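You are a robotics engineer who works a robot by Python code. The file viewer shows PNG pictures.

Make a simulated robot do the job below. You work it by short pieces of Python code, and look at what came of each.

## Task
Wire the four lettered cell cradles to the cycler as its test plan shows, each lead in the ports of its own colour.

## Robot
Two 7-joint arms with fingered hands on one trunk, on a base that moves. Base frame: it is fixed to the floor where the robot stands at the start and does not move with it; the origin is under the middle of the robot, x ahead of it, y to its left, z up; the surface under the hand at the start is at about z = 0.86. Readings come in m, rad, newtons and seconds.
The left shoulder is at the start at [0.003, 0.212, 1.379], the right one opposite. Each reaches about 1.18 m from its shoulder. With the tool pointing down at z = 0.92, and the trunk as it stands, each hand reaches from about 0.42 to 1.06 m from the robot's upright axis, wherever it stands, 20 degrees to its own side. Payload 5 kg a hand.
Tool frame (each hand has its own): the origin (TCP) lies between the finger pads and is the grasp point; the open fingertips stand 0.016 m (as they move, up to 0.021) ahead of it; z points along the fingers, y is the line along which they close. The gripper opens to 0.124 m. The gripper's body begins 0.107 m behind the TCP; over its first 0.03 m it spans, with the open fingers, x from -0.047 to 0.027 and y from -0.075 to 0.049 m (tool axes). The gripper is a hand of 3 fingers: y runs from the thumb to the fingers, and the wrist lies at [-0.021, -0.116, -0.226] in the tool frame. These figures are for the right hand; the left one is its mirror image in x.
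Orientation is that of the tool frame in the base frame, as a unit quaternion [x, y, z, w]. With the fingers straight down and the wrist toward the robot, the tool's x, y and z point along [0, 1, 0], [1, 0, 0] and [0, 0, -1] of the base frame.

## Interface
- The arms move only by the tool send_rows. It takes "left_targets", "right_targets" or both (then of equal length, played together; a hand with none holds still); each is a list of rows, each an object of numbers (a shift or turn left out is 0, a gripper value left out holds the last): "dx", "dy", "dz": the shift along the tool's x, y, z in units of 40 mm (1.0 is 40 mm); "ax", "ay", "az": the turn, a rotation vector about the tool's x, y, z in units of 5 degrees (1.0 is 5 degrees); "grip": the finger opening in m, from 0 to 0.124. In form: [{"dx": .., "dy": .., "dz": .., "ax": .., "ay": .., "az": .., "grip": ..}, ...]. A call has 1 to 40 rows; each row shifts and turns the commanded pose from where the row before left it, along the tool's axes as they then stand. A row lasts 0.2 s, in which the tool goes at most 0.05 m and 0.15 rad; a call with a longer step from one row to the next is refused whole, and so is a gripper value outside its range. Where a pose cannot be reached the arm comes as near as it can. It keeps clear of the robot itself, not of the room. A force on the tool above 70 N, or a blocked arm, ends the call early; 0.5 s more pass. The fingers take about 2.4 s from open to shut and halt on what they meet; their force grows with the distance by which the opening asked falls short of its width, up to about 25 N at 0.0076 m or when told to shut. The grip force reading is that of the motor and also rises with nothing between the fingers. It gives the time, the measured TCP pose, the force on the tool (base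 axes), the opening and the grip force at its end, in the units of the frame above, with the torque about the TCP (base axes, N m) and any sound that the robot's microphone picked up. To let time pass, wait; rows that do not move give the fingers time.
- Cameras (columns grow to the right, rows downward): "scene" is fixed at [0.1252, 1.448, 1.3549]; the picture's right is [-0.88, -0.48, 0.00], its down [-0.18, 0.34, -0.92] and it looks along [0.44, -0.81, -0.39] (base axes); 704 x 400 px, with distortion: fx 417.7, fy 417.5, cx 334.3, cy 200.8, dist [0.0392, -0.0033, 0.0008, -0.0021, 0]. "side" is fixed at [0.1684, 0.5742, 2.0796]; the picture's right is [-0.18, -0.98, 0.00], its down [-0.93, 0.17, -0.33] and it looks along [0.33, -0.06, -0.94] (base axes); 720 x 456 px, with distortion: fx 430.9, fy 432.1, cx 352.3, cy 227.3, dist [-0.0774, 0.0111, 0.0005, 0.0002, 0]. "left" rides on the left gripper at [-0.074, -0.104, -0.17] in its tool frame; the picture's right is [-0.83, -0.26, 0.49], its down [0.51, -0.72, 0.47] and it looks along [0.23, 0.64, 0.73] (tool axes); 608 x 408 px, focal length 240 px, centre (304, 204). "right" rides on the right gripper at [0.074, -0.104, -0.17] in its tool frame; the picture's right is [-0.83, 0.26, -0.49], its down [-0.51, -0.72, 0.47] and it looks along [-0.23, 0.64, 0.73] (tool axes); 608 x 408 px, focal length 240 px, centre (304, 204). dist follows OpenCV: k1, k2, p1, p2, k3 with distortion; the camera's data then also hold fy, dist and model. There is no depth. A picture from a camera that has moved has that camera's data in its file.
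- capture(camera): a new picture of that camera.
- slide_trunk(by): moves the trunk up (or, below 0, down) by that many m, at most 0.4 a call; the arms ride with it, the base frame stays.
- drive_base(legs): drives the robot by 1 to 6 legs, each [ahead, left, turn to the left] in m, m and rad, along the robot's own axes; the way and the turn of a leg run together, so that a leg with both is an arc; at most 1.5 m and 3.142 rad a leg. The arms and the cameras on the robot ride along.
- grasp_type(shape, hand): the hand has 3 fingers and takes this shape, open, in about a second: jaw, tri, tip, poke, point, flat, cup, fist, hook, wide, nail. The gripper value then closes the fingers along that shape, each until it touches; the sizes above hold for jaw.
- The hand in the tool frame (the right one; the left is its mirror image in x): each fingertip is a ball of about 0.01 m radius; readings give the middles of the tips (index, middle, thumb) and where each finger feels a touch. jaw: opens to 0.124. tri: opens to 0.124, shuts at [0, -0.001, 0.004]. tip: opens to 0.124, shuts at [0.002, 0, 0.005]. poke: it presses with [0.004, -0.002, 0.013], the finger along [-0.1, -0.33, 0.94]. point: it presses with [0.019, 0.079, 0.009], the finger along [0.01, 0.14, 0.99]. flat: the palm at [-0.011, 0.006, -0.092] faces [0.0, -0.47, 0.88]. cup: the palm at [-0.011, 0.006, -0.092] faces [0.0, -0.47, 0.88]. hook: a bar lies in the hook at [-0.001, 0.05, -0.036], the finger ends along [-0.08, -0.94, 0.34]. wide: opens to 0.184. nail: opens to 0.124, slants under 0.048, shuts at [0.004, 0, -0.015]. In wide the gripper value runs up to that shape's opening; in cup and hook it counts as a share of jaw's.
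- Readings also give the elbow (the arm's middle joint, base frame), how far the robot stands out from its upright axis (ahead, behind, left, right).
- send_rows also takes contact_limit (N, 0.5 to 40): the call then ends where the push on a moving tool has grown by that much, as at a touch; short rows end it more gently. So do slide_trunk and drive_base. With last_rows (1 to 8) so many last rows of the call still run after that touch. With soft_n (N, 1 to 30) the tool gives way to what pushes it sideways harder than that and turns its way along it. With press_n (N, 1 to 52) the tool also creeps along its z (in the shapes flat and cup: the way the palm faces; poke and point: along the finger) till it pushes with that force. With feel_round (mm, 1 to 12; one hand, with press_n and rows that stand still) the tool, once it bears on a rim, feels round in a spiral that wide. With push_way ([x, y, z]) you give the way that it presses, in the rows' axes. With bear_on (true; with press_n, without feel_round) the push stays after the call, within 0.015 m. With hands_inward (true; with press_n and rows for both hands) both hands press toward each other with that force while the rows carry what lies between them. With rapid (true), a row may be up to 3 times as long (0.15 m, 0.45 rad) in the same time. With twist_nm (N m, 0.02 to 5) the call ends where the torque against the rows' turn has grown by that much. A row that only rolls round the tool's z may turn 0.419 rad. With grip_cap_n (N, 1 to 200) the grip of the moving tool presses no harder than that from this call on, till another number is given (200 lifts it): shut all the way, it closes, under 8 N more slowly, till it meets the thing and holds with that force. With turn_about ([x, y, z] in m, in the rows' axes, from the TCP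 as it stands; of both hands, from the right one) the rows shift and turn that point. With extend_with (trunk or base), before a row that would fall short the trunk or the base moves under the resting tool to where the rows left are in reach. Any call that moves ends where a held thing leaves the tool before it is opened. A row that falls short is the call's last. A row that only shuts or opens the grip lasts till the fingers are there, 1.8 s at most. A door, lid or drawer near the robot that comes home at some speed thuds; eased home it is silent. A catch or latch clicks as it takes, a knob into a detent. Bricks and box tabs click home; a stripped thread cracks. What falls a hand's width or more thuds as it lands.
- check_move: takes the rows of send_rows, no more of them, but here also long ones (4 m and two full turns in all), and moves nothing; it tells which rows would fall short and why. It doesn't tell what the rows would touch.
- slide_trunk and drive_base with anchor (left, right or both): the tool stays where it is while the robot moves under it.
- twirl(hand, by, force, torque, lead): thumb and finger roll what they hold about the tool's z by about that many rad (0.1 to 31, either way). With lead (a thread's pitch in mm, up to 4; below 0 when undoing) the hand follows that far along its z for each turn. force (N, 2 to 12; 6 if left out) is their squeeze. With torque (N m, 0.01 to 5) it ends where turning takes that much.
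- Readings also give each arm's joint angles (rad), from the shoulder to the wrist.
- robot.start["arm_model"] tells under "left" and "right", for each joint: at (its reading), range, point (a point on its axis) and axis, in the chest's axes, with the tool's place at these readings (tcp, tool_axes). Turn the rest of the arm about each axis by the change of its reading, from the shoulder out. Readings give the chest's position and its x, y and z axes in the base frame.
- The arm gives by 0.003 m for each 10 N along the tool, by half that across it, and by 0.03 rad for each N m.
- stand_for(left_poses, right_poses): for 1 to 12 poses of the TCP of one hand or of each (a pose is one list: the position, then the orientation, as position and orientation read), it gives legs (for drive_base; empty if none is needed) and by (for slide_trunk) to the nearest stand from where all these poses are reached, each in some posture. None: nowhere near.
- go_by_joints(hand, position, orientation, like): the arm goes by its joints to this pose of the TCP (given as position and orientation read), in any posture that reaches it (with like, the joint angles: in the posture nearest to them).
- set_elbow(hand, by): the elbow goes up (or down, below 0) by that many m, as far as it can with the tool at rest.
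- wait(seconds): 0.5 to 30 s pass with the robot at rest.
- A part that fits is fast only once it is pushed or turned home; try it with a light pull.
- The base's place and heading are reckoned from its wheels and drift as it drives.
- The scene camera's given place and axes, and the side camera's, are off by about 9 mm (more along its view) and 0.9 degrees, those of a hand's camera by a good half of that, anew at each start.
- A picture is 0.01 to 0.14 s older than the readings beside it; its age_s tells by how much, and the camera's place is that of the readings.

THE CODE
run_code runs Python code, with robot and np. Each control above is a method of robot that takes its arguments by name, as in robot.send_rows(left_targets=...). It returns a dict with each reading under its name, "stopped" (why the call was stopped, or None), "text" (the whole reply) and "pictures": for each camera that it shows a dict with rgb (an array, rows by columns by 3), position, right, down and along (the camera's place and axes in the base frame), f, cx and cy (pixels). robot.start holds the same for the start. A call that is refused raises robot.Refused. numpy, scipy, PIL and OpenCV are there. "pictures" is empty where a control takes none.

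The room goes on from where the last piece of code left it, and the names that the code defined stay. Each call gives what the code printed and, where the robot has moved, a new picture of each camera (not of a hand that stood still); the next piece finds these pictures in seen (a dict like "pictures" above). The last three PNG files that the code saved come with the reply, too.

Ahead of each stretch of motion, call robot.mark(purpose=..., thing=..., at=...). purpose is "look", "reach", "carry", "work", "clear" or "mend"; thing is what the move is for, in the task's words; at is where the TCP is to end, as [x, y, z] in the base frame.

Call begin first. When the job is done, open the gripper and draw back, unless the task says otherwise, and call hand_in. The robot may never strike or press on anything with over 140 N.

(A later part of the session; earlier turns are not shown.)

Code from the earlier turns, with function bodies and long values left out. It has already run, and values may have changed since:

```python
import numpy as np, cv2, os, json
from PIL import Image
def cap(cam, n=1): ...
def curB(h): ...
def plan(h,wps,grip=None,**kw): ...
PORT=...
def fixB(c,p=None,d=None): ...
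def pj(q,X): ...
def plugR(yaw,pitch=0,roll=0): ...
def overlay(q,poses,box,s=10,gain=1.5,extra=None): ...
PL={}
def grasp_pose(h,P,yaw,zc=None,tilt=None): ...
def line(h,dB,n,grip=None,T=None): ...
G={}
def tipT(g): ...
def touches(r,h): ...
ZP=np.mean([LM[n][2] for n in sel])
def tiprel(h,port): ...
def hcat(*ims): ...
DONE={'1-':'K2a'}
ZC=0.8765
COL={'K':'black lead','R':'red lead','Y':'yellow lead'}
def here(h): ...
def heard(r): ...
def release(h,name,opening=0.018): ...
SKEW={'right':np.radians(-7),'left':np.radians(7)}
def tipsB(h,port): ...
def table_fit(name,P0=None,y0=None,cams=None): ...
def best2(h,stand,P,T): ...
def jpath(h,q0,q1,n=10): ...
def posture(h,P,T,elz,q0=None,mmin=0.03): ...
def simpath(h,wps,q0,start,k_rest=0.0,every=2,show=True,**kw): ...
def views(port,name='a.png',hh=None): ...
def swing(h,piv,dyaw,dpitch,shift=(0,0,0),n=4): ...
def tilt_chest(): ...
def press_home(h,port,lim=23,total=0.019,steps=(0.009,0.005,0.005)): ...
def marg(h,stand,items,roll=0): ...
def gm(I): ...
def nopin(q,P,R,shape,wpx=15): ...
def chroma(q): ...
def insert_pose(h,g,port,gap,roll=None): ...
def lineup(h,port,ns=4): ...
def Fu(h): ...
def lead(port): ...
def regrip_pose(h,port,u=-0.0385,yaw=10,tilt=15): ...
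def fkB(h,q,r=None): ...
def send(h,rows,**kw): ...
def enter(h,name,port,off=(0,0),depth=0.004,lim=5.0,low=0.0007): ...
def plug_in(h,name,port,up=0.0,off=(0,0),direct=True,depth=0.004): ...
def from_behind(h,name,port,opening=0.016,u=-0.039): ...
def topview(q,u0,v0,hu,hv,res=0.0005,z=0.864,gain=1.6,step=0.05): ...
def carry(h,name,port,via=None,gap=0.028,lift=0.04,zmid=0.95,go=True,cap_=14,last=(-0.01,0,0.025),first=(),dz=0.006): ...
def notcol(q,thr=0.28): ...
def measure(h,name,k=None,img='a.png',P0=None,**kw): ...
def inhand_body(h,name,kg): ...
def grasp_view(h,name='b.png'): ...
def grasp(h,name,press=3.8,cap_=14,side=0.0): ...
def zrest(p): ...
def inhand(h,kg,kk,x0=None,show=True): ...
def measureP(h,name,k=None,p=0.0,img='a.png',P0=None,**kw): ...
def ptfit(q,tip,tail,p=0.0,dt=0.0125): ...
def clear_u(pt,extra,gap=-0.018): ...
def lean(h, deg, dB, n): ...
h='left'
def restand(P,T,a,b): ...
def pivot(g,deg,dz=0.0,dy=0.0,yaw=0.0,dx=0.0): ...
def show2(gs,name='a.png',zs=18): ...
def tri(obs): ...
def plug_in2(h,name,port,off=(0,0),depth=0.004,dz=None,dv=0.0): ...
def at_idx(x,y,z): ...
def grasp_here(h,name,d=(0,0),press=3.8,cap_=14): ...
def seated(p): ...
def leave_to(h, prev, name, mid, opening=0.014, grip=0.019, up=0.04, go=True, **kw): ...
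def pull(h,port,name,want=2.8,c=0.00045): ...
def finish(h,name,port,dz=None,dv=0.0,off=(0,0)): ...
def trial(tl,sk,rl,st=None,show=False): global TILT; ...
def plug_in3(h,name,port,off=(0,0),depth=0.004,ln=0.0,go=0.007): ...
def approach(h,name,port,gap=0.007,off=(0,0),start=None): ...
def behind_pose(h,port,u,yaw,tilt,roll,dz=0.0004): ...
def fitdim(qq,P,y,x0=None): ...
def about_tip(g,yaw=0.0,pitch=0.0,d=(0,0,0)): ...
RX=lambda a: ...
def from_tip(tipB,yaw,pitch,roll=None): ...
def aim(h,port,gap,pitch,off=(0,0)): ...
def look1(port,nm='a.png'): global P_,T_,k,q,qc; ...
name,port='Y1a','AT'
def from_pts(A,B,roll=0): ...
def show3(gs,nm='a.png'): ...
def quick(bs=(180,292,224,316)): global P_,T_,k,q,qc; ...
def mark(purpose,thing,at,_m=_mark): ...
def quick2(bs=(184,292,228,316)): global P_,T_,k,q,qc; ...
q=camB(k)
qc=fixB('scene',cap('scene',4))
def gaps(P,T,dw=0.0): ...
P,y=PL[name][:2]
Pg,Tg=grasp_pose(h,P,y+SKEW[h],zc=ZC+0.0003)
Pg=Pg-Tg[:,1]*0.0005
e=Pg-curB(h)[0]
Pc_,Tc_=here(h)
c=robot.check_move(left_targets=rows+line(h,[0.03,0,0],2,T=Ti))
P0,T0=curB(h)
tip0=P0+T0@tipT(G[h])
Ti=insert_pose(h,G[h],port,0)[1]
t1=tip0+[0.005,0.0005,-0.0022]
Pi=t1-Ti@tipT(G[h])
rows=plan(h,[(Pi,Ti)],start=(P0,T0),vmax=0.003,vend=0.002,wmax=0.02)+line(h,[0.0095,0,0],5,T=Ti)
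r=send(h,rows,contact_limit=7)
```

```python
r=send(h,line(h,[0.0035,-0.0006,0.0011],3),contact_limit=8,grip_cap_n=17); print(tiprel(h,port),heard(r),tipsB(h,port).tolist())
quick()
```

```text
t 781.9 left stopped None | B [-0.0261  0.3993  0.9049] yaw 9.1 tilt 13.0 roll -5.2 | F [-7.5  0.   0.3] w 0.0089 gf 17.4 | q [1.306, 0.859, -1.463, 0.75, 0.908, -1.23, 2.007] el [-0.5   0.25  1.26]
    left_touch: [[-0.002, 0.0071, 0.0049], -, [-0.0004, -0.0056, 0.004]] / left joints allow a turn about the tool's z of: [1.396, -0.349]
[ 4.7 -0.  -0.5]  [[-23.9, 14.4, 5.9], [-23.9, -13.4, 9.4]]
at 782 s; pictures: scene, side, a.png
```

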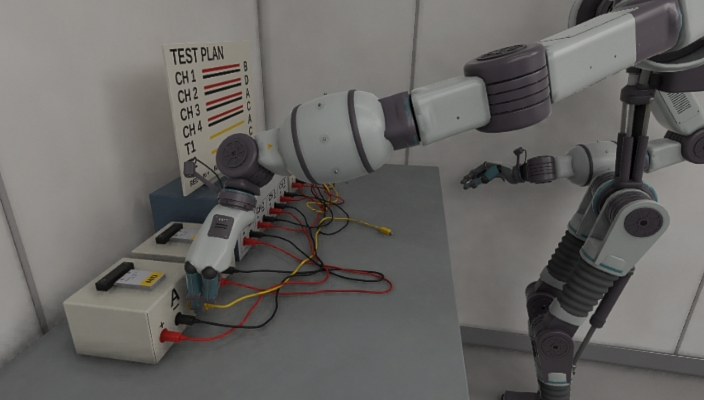

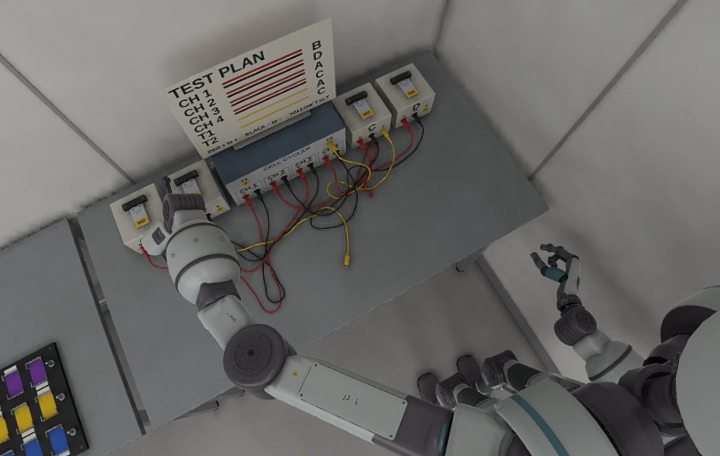

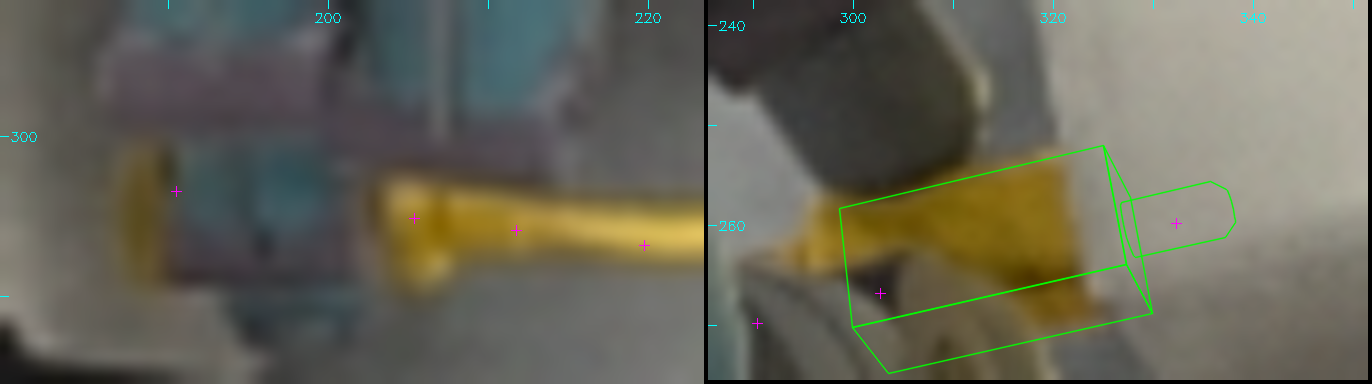

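```python
r=send(h,line(h,[0.0105,-0.0010,-0.0002],7),contact_limit=18,grip_cap_n=22); print(tiprel(h,port),heard(r),tipsB(h,port).tolist())
if 'snap' in heard(r): print(pull(h,port,name,want=4.0,c=0.0005))
quick()
```

```text
t 783.9 left stopped None | B [-0.02    0.4003  0.9066] yaw 9.3 tilt 12.8 roll -5.0 | F [-20.9  -0.7   2.6] w 0.0076 gf 21.5 | q [1.311, 0.824, -1.456, 0.689, 0.908, -1.223, 1.979] el [-0.49  0.24  1.26]
    left_touch: [[-0.0057, 0.0065, 0.0047], -, [0.002, -0.0051, 0.0028]] / left joints allow a turn about the tool's z of: [1.396, -0.175]
[10.8  1.1  1.1]  [[-13.9, 14.9, 7.9], [-21.5, -10.9, 10.3]]
at 784 s; pictures: scene, left, side, a.png
```

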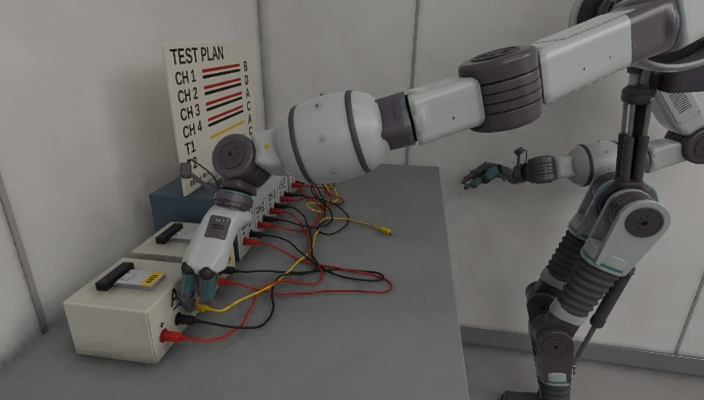

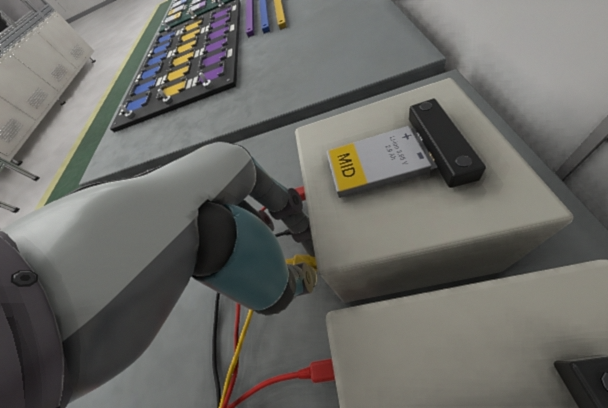

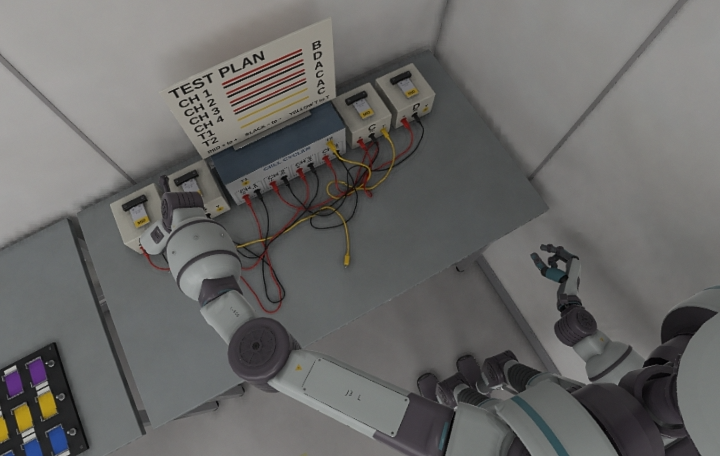

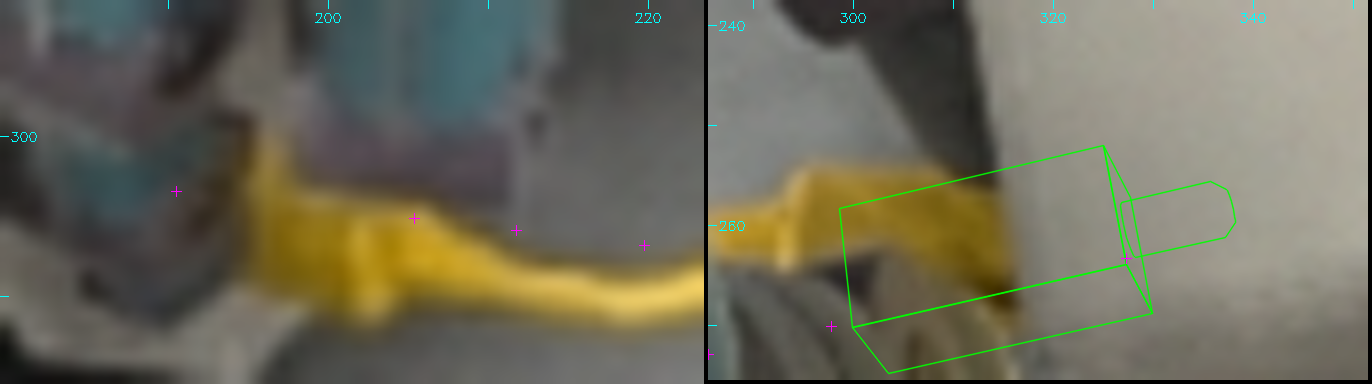

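```python
mark('mend',COL['Y'],curB(h)[0]+[-0.003,0,0])
r=send(h,line(h,[-0.0075,0.0003,0],3)+[{}],grip_cap_n=10); print(tiprel(h,port),heard(r),tipsB(h,port).tolist())
quick()
```

```text
t 785.5 left stopped None | B [-0.0201  0.3979  0.9028] yaw 9.1 tilt 13.1 roll -5.0 | F [2.  2.3 1.5] w 0.0073 gf 10.1 | q [1.323, 0.845, -1.499, 0.726, 0.932, -1.211, 2.007] el [-0.5   0.25  1.26]
    left_touch: [[-0.0036, 0.0046, 0.0053], -, [0.0045, -0.0073, 0.0027]] / left joints allow a turn about the tool's z of: [1.396, -0.349]
[10.8 -1.3 -2.5]  [[-18.4, 11.6, 3.2], [-23.0, -16.5, 5.7]]
at 786 s; pictures: scene, left, side, a.png
```

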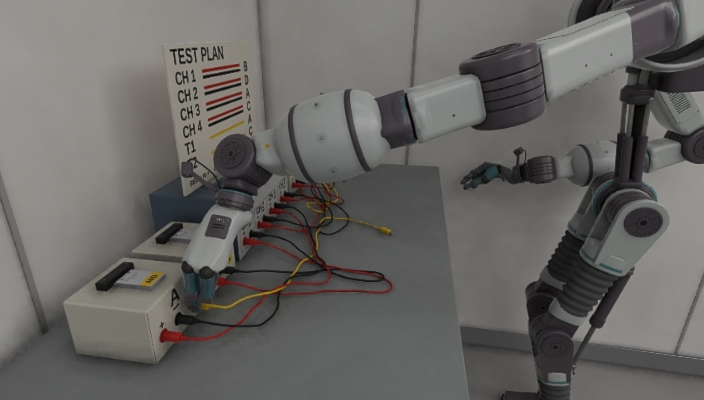

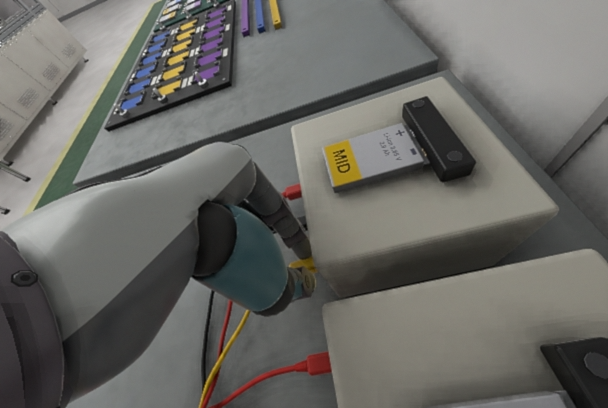

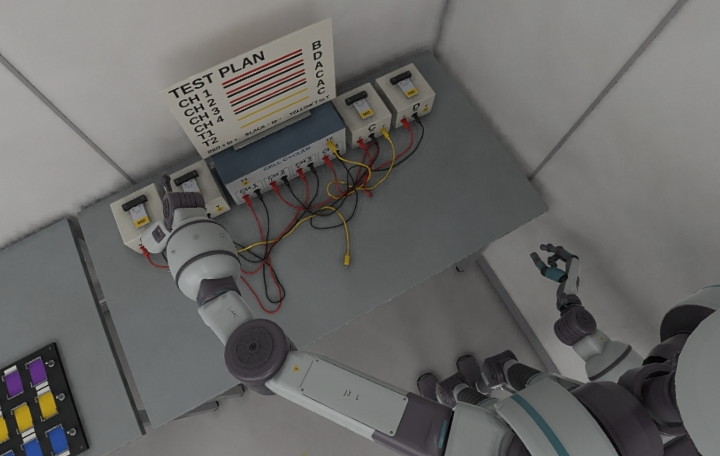

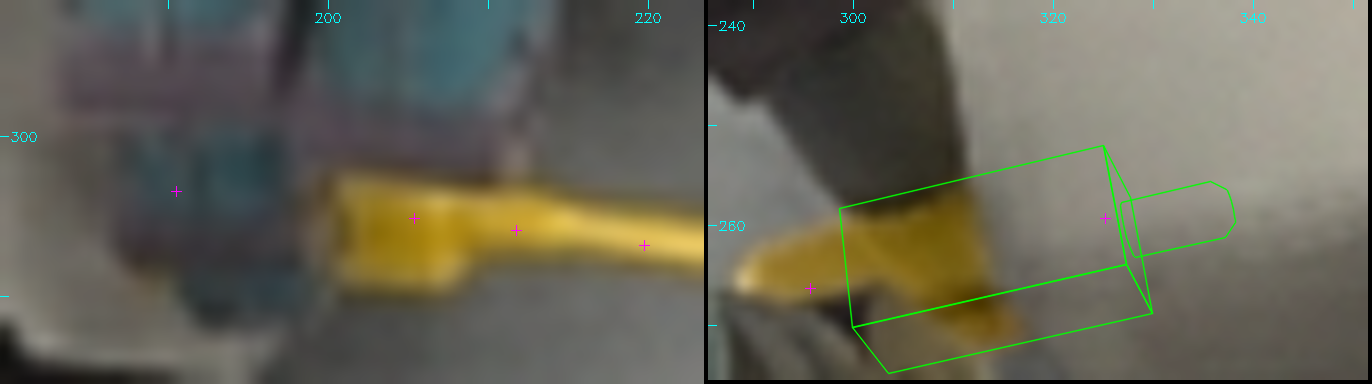

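```python
Pb,Tb=behind_pose(h,port,-0.043,7,16,-3,dz=0.0005); Pb=Pb+[0,0.0007,0]
print(gaps(Pb,Tb,-0.002),gaps(Pb+[0.01,0,0],Tb,-0.012))
mark('mend',COL['Y'],Pb)
r=send(h,line(h,[0.0,0.001,0],1,grip=0.017)+[{},{}]); print(tipsB(h,port).tolist())
P1,T1=curB(h)
quick(); print((P1-PORT[port])*1e3,(Pb-PORT[port])*1e3)
```

```text
{'A-': np.float64(3.5), 'B+': np.float64(33.2), 'face': np.float64(31.8)} {'A-': np.float64(4.0), 'B+': np.float64(33.4), 'face': np.float64(22.4)}
t 786.7 left stopped None | B [-0.0208  0.3995  0.9045] yaw 9.1 tilt 13.0 roll -5.0 | F [-0.4  0.4  0.1] w 0.0149 gf 0.1 | q [1.321, 0.845, -1.499, 0.726, 0.932, -1.211, 2.004] el [-0.49  0.25  1.26]
    left joints allow a turn about the tool's z of: [1.396, -0.349]
[[-19.4, 18.7, 5.0], [-22.4, -19.9, 8.3]]
[-20.74244361   1.61832468  10.35531193] [-45.97495614   1.5432157    4.31819633]
at 787 s; pictures: scene, left, side, a.png
```

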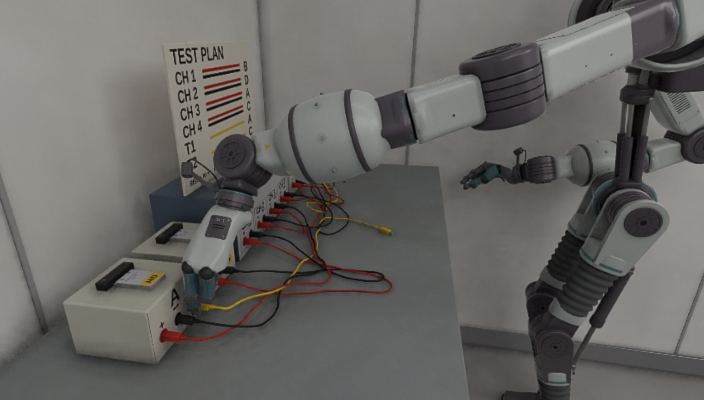

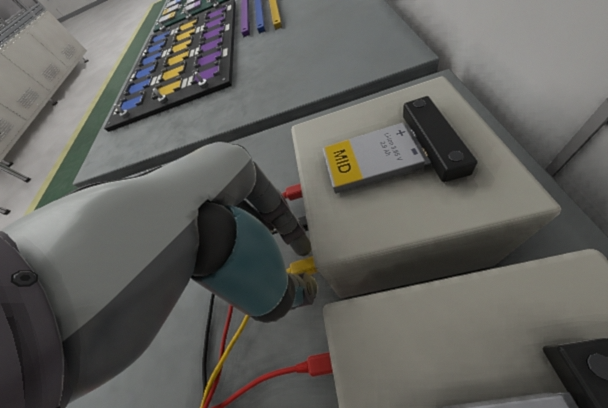

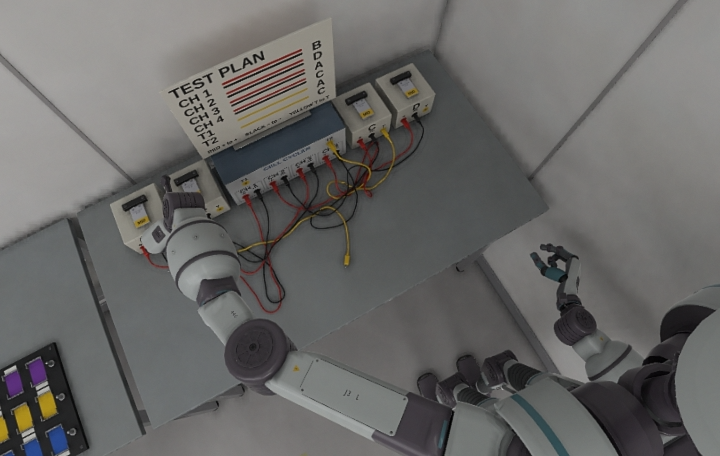

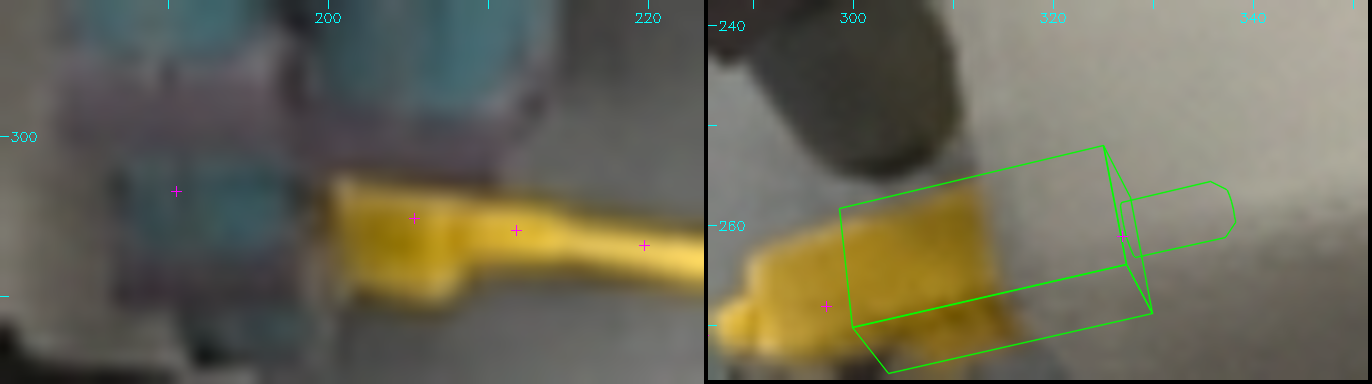

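```python
Pb=Pb+[0.0005,0,0.0005]
r=send(h,plan(h,[(P1+[-0.012,0,-0.001],T1),(Pb,Tb)],start=(P1,T1),rad=0.008,vmax=0.008,vend=0.003,wmax=0.04)); print(tipsB(h,port).tolist())
tb=tipsB(h,port); e=np.array([-0.0425,0.0007,0.001])-tb.mean(0)*1e-3; print(e*1e3)
quick()
```

```text
t 787.9 left stopped None | B [-0.0456  0.4     0.8987] yaw 7.2 tilt 15.7 roll -2.7 | F [ 0.2  0.5 -0.1] w 0.0174 gf 0.0 | q [1.29, 0.948, -1.515, 0.935, 0.848, -1.206, 2.131] el [-0.53  0.29  1.27]
    left joints allow a turn about the tool's z of: [1.396, -0.698]
[[-42.9, 20.1, -0.3], [-42.0, -18.0, 2.3]]
[-5.00000000e-02 -3.50000000e-01  2.16840434e-16]
at 788 s; pictures: scene, left, side, a.png
```

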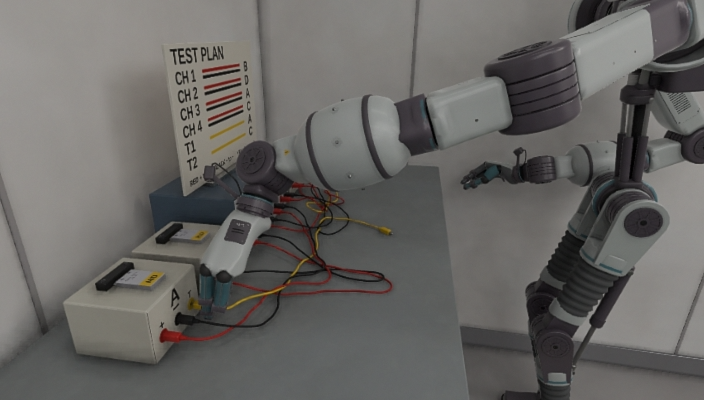

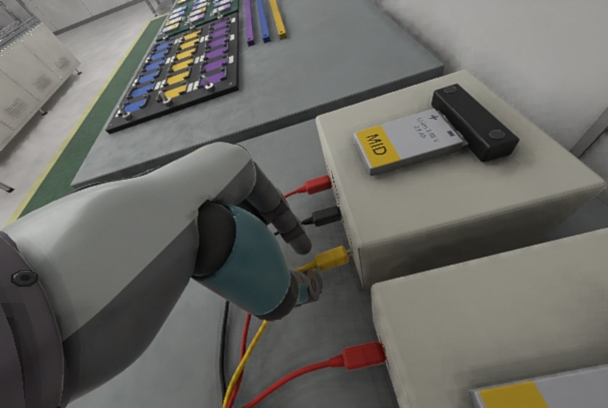

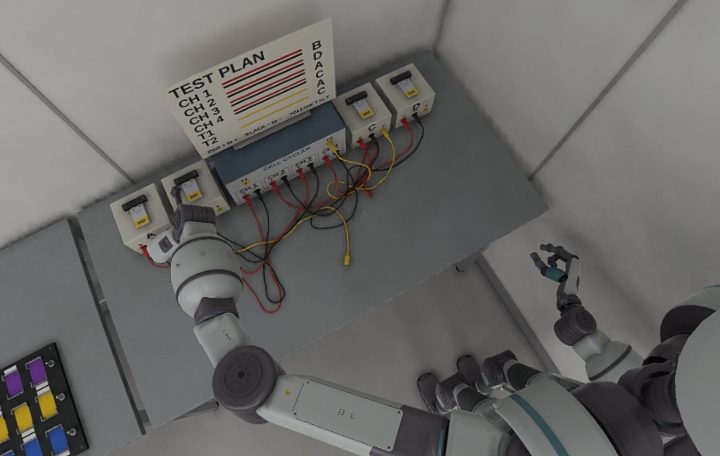

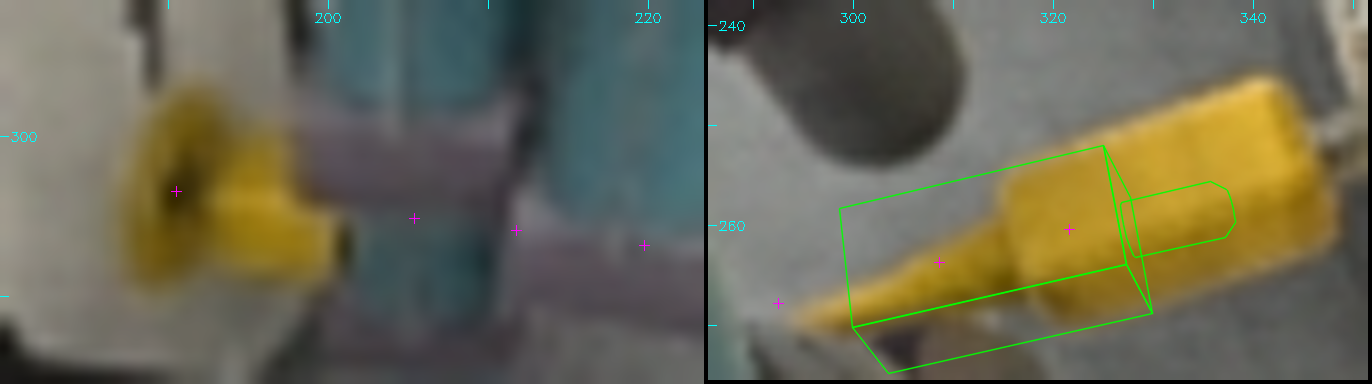

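```python
r=send(h,line(h,[0.0005,-0.0008,-0.0004],1)+[dict(grip=0.0),{},{}],grip_cap_n=12); print(tipsB(h,port).tolist())
quick()
```

```text
t 789.9 left stopped None | B [-0.0446  0.398   0.8998] yaw 7.1 tilt 15.7 roll -2.8 | F [-1.3  1.6  0.2] w 0.0009 gf 5.6 | q [1.29, 0.946, -1.513, 0.93, 0.852, -1.208, 2.129] el [-0.53  0.29  1.27]
    left_touch: [[-0.0063, 0.0025, 0.0071], -, [-0.0036, -0.0053, 0.0069]] / left joints allow a turn about the tool's z of: [1.396, -0.524]
[[-41.1, 9.1, 1.2], [-41.4, -12.5, 1.3]]
at 790 s; pictures: scene, left, side, a.png
```

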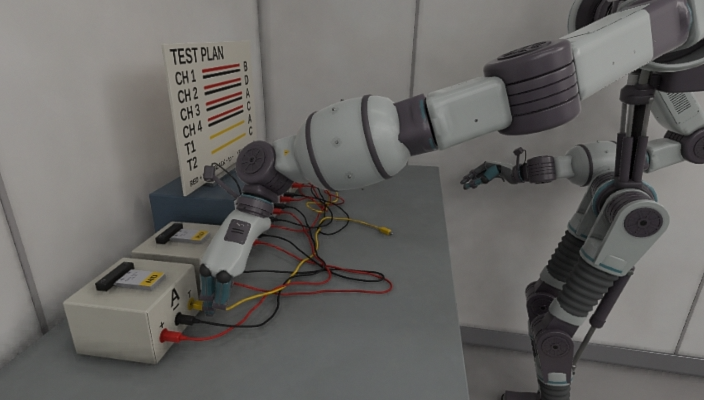

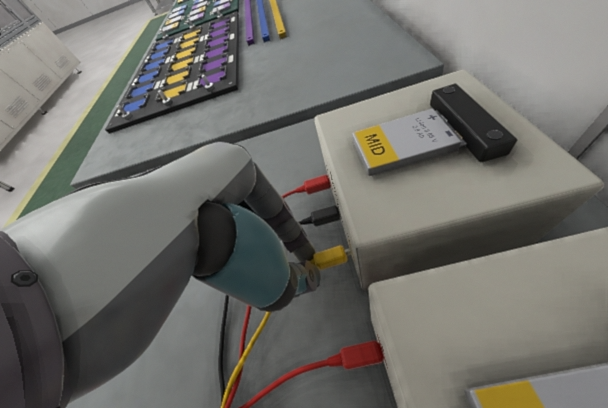

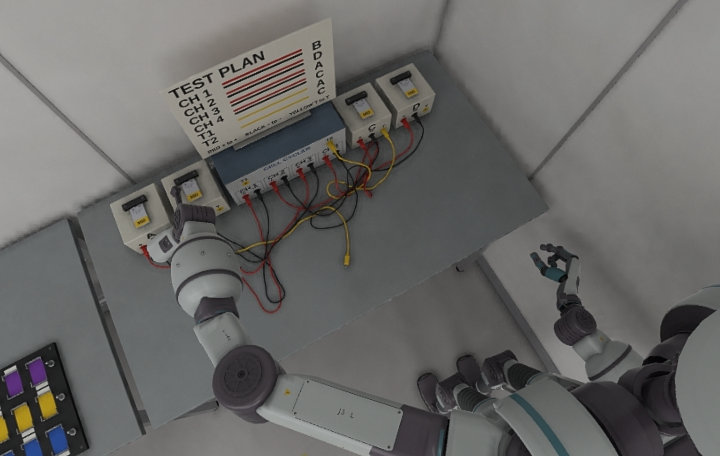

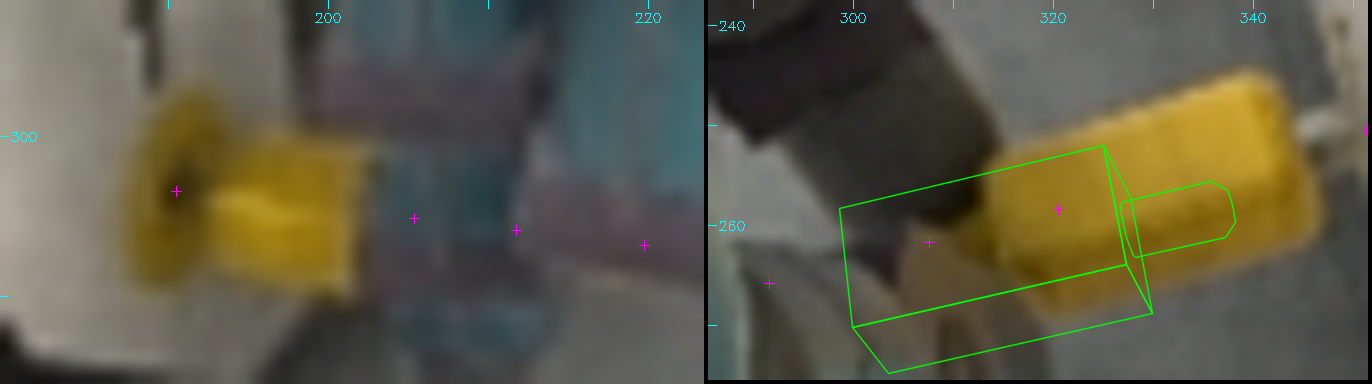

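```python
mark('work',COL['Y'],curB(h)[0]+[0.009,0,0])
r=send(h,line(h,[0.003,0.0009,0.0003],2)+line(h,[0.0145,-0.0018,-0.0022],8),contact_limit=28,grip_cap_n=15); print(tipsB(h,port).tolist(),heard(r))
if 'snap' in heard(r): print(pull(h,port,name,want=3.5,c=0.00045))
quick()
```

```text
t 792.3 left stopped None | B [-0.0393  0.4045  0.8988] yaw 7.7 tilt 15.2 roll -2.6 | F [-26.7   4.5   2.2] w 0.0002 gf 14.3 | q [1.29, 0.909, -1.504, 0.857, 0.857, -1.204, 2.094] el [-0.52  0.27  1.26]
    left_touch: [[-0.0053, 0.005, 0.0073], -, [-0.001, -0.0043, 0.0049]] / left joints allow a turn about the tool's z of: [1.396, -0.524]
[[-35.7, 16.8, -1.3], [-41.7, -3.3, 2.2]]
at 792 s; pictures: scene, left, side, a.png
```

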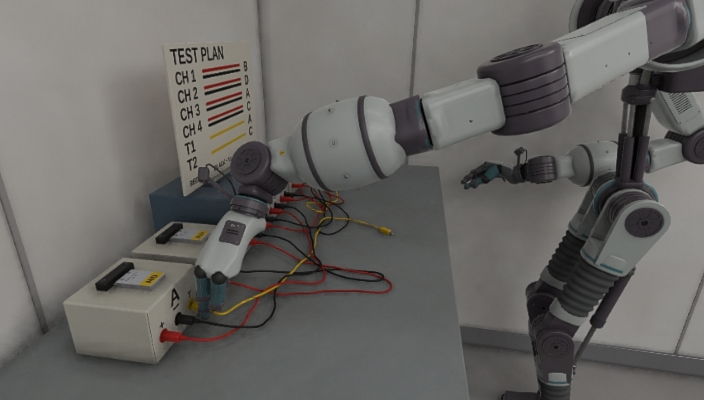

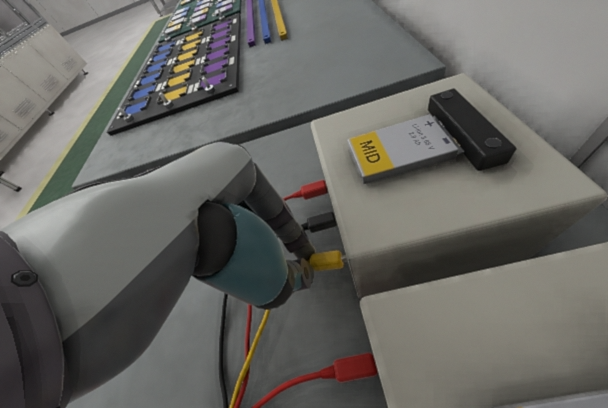

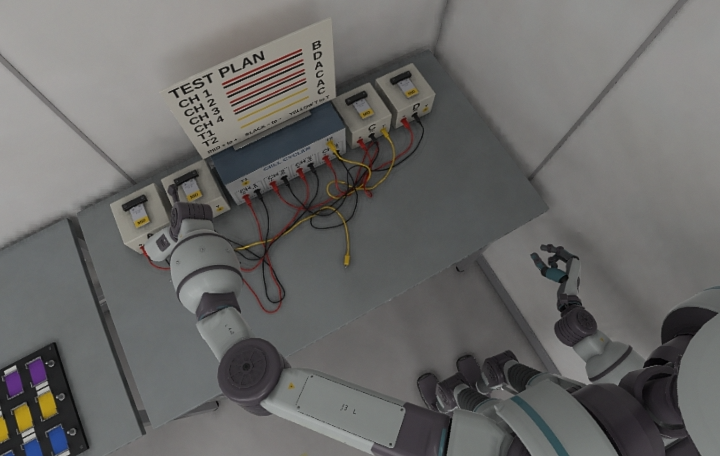

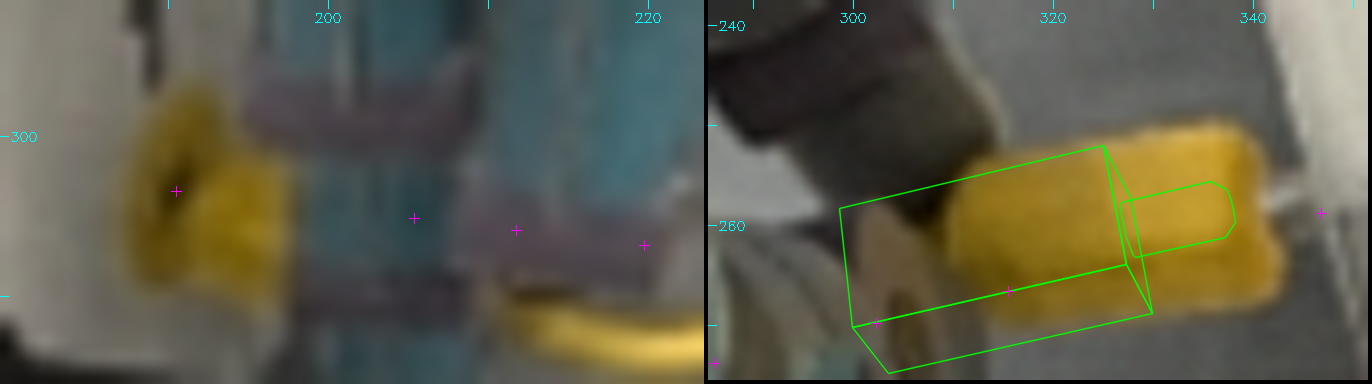

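```python
Image.fromarray(hcat(overlay(q,[seated('A-'),seated('A+'),seated('AT')],(290,170,355,280),8,gain=1.7),overlay(q,[seated('B+')],(315,340,395,395),7,gain=1.7))).save('b.png')
Image.fromarray(overlay(qc,[seated('AT'),seated('A-')],(170,292,225,328),22,gain=1.9)).save('a.png')
```

```text
at 792 s; pictures: b.png, a.png
```

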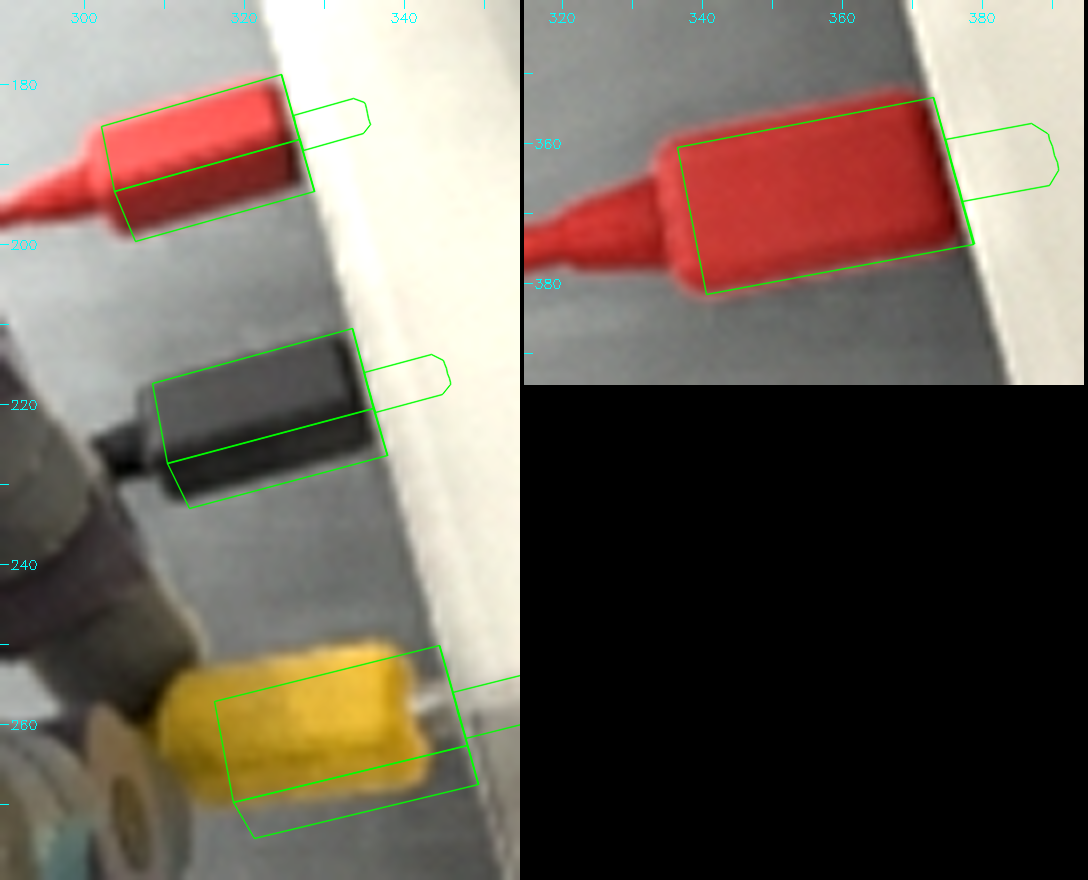

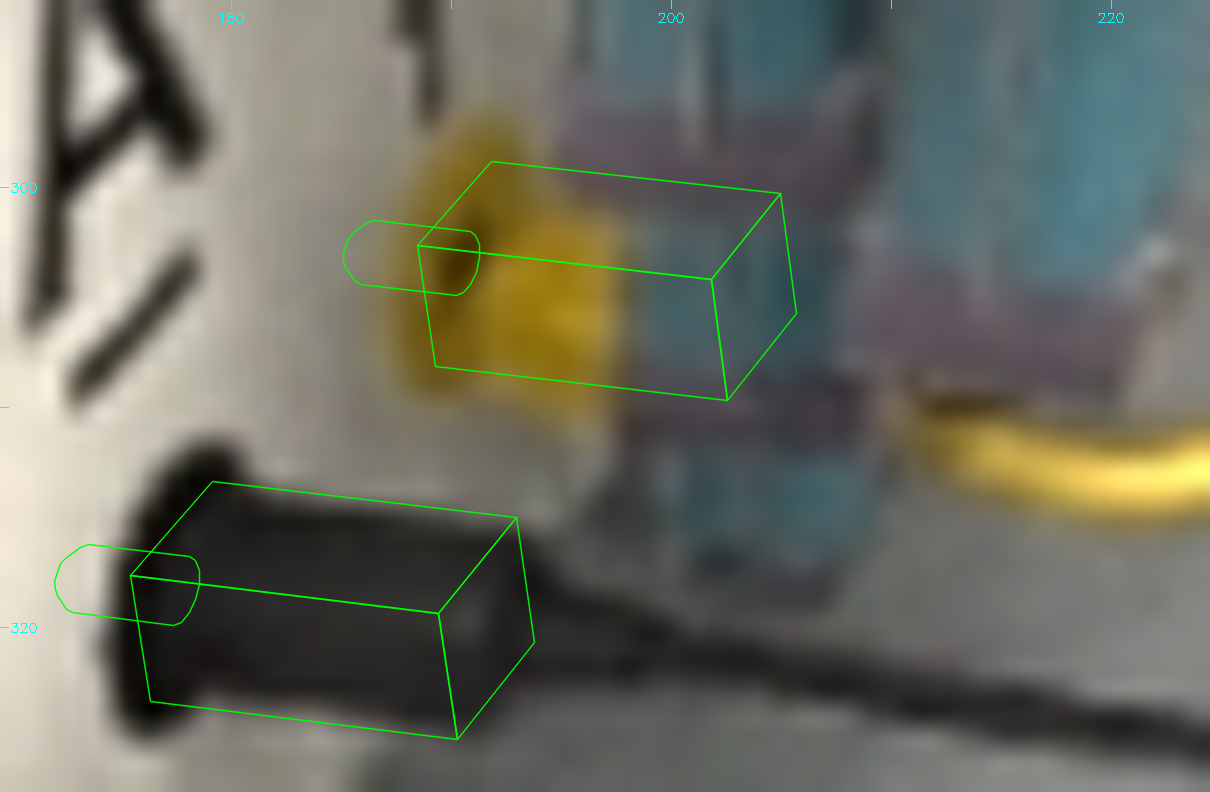

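```python
mark('work',COL['Y'],curB(h)[0]+[0.005,-0.006,0.002])
r=send(h,line(h,[-0.001,-0.0055,0.0028],6)+[{}],contact_limit=10,grip_cap_n=15); print(tipsB(h,port).tolist(),heard(r))
quick()
```

```text
t 794.0 left stopped None | B [-0.0364  0.3973  0.9016] yaw 7.9 tilt 15.3 roll -2.5 | F [-19.8   4.9   3.1] w 0.0002 gf 15.7 | q [1.293, 0.909, -1.503, 0.873, 0.85, -1.22, 2.108] el [-0.52  0.28  1.26]
    left_touch: [[-0.0068, 0.0073, 0.0083], -, [0.0015, -0.0008, 0.0052]] / left joints allow a turn about the tool's z of: [1.396, -0.524] / heard: snap
[[-33.2, 11.4, 1.3], [-37.8, -7.7, 4.9]] heard: snap
at 794 s; pictures: scene, left, side, a.png
```

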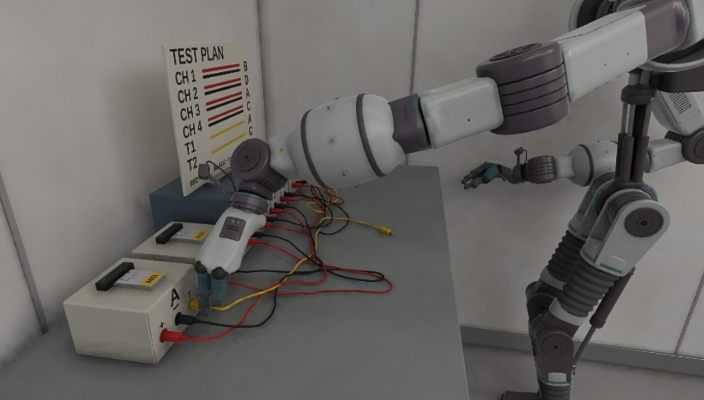

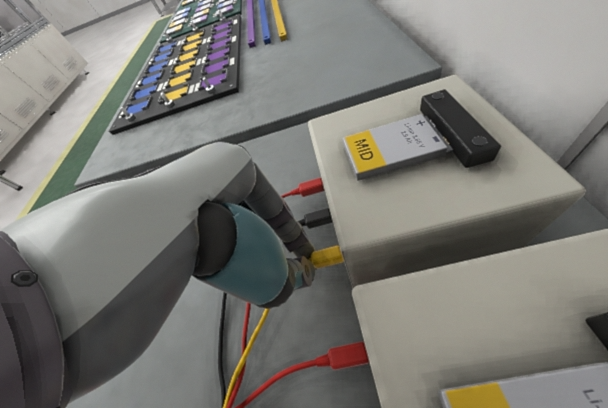

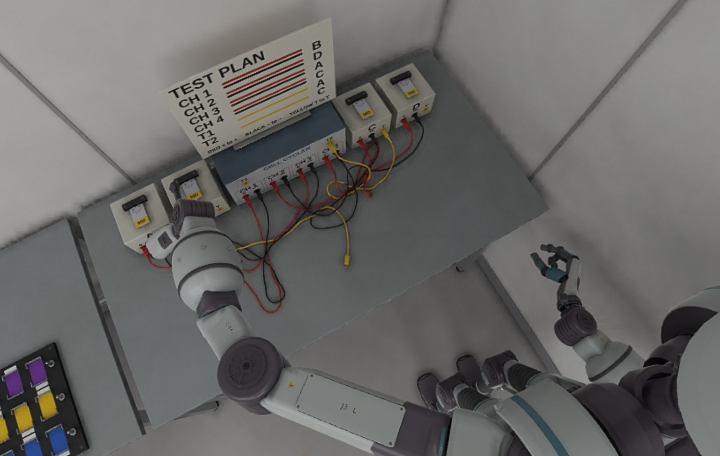

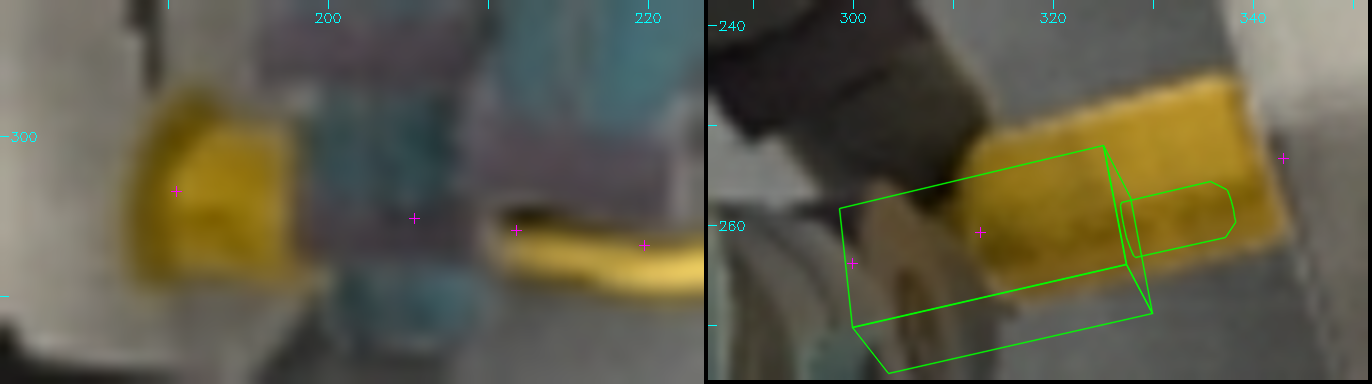

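```python
mark('work',COL['Y'],curB(h)[0]+[-0.004,0,0])
r=send(h,line(h,[-0.0105,0.0052,0.0016],4)+[{},{}],grip_cap_n=15); print('pull',Fu(h),heard(r),tipsB(h,port).tolist())
if Fu(h)<2.0 and not heard(r):
    r=send(h,line(h,[-(3.8-Fu(h))*0.0005,0.0003,0],2)+[{},{}]); print('pull',Fu(h),heard(r),tipsB(h,port).tolist())
if Fu(h)>1.5 and not heard(r): DONE[port]=name
quick(); print(port in DONE)
```

```text
t 795.6 left stopped None | B [-0.0387  0.3988  0.9011] yaw 7.2 tilt 15.5 roll -2.8 | F [-2.2  2.7  1.2] w 0.0002 gf 4.8 | q [1.286, 0.932, -1.496, 0.906, 0.846, -1.21, 2.114] el [-0.52  0.28  1.26]
    left_touch: [[-0.0065, 0.0036, 0.0082], -, [-0.001, -0.0031, 0.0069]] / left joints allow a turn about the tool's z of: [1.396, -0.524]
pull -2.2487462260326656  [[-35.0, 10.7, 2.0], [-38.0, -9.5, 3.4]]
t 796.9 left stopped None | B [-0.0428  0.3988  0.9014] yaw 7.2 tilt 15.7 roll -2.8 | F [2.8 1.6 2.8] w 0.0002 gf 5.2 | q [1.285, 0.939, -1.494, 0.92, 0.843, -1.213, 2.119] el [-0.53  0.28  1.26]
    left_touch: [[-0.0047, 0.0015, 0.0085], -, [-0.0007, -0.0027, 0.0088]] / left joints allow a turn about the tool's z of: [1.396, -0.524]
pull 2.7680093321666472  [[-39.3, 9.4, 1.7], [-41.4, -8.9, 5.4]]
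True
at 797 s; pictures: scene, left, side, a.png
```

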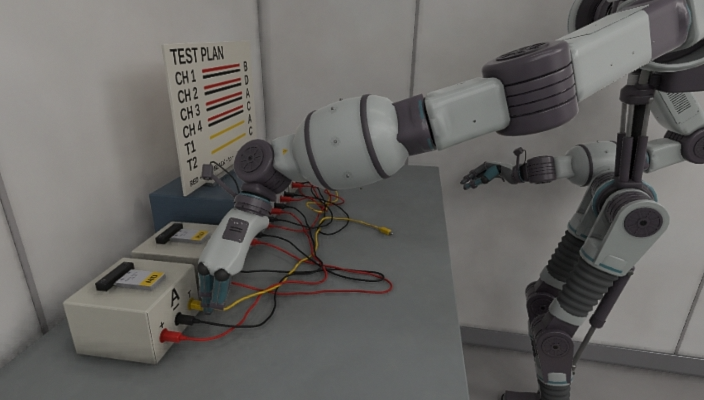

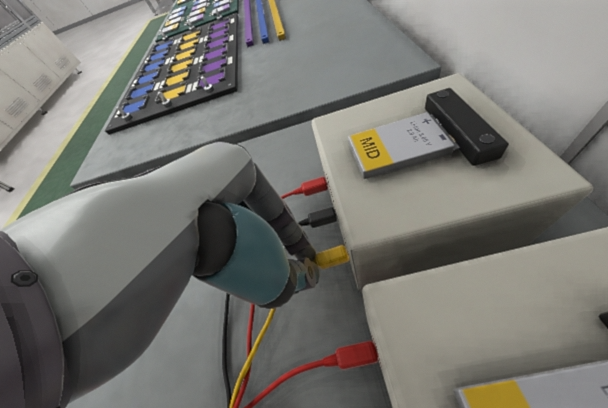

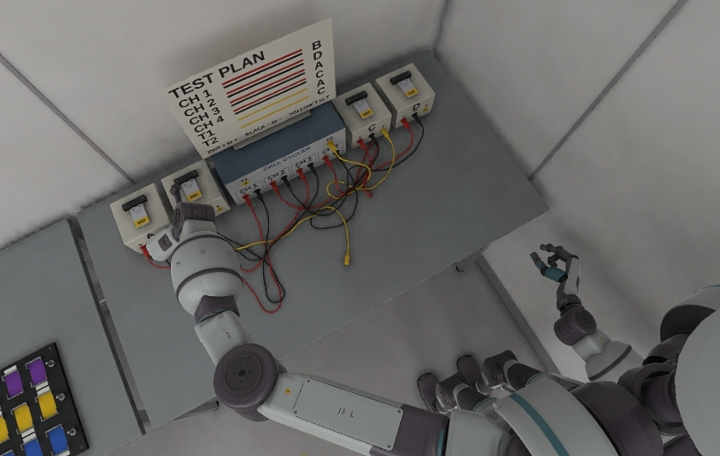

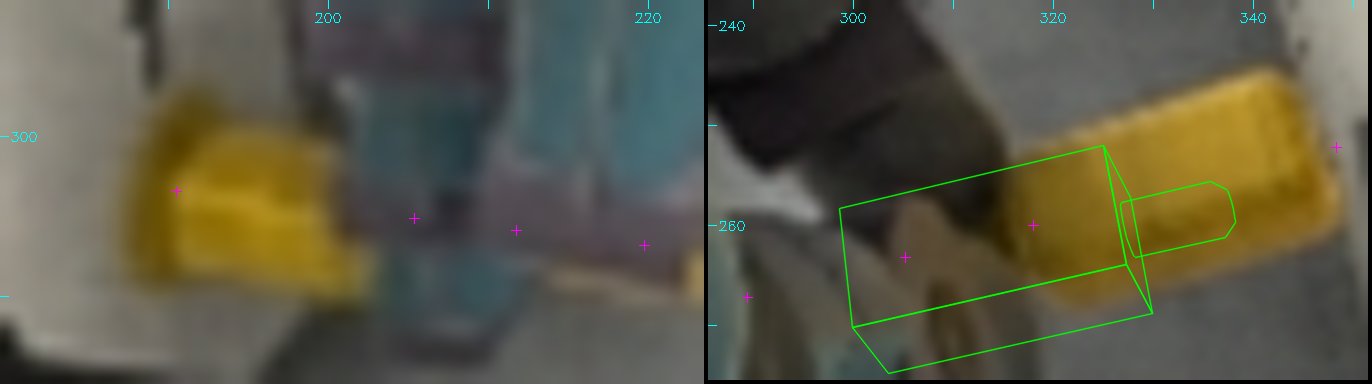

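```python
P0,T0=curB(h); release(h,name,0.016); P1,T1=curB(h); print((P1-P0)*1e3)
SD=fixB('side',cap('side',6)); SC=fixB('scene',cap('scene',4))
Image.fromarray(topview(SD,-0.17,0.02,0.19,0.25,0.0005,0.8655,1.7,0.05)).save('a.png')
c=pj(SC,np.array([-0.14,0.05,0.9]))[0]
Image.fromarray(overlay(SC,[],(c[0]-85,c[1]-50,c[0]+85,c[1]+55),7,gain=1.9)).save('b.png')
table_fit('Y1b',P0=(-0.313,-0.02,ZP),y0=np.radians(150),cams=[SD])
c=pj(SD,PL['Y1b'][0])[0]
Image.fromarray(overlay(SD,[(PL['Y1b'][0],plugR(PL['Y1b'][1]))],(c[0]-15,c[1]-15,c[0]+15,c[1]+15),14,gain=1.5)).save('c.png')
```

```text
t 797.9 left stopped None | B [-0.0426  0.3981  0.9003] yaw 7.0 tilt 15.8 roll -2.7 | F [ 0.3 -0.1  0. ] w 0.0161 gf 0.0 | q [1.285, 0.939, -1.494, 0.922, 0.843, -1.213, 2.119] el [-0.53  0.28  1.26]
    left joints allow a turn about the tool's z of: [1.396, -0.524]
[ 0.18240132 -0.6976602  -1.1       ]
Y1b [-0.3109 -0.0211  0.8655] 143.8 rms 7.5
at 798 s; pictures: scene, left, side, a.png, b.png, c.png
```

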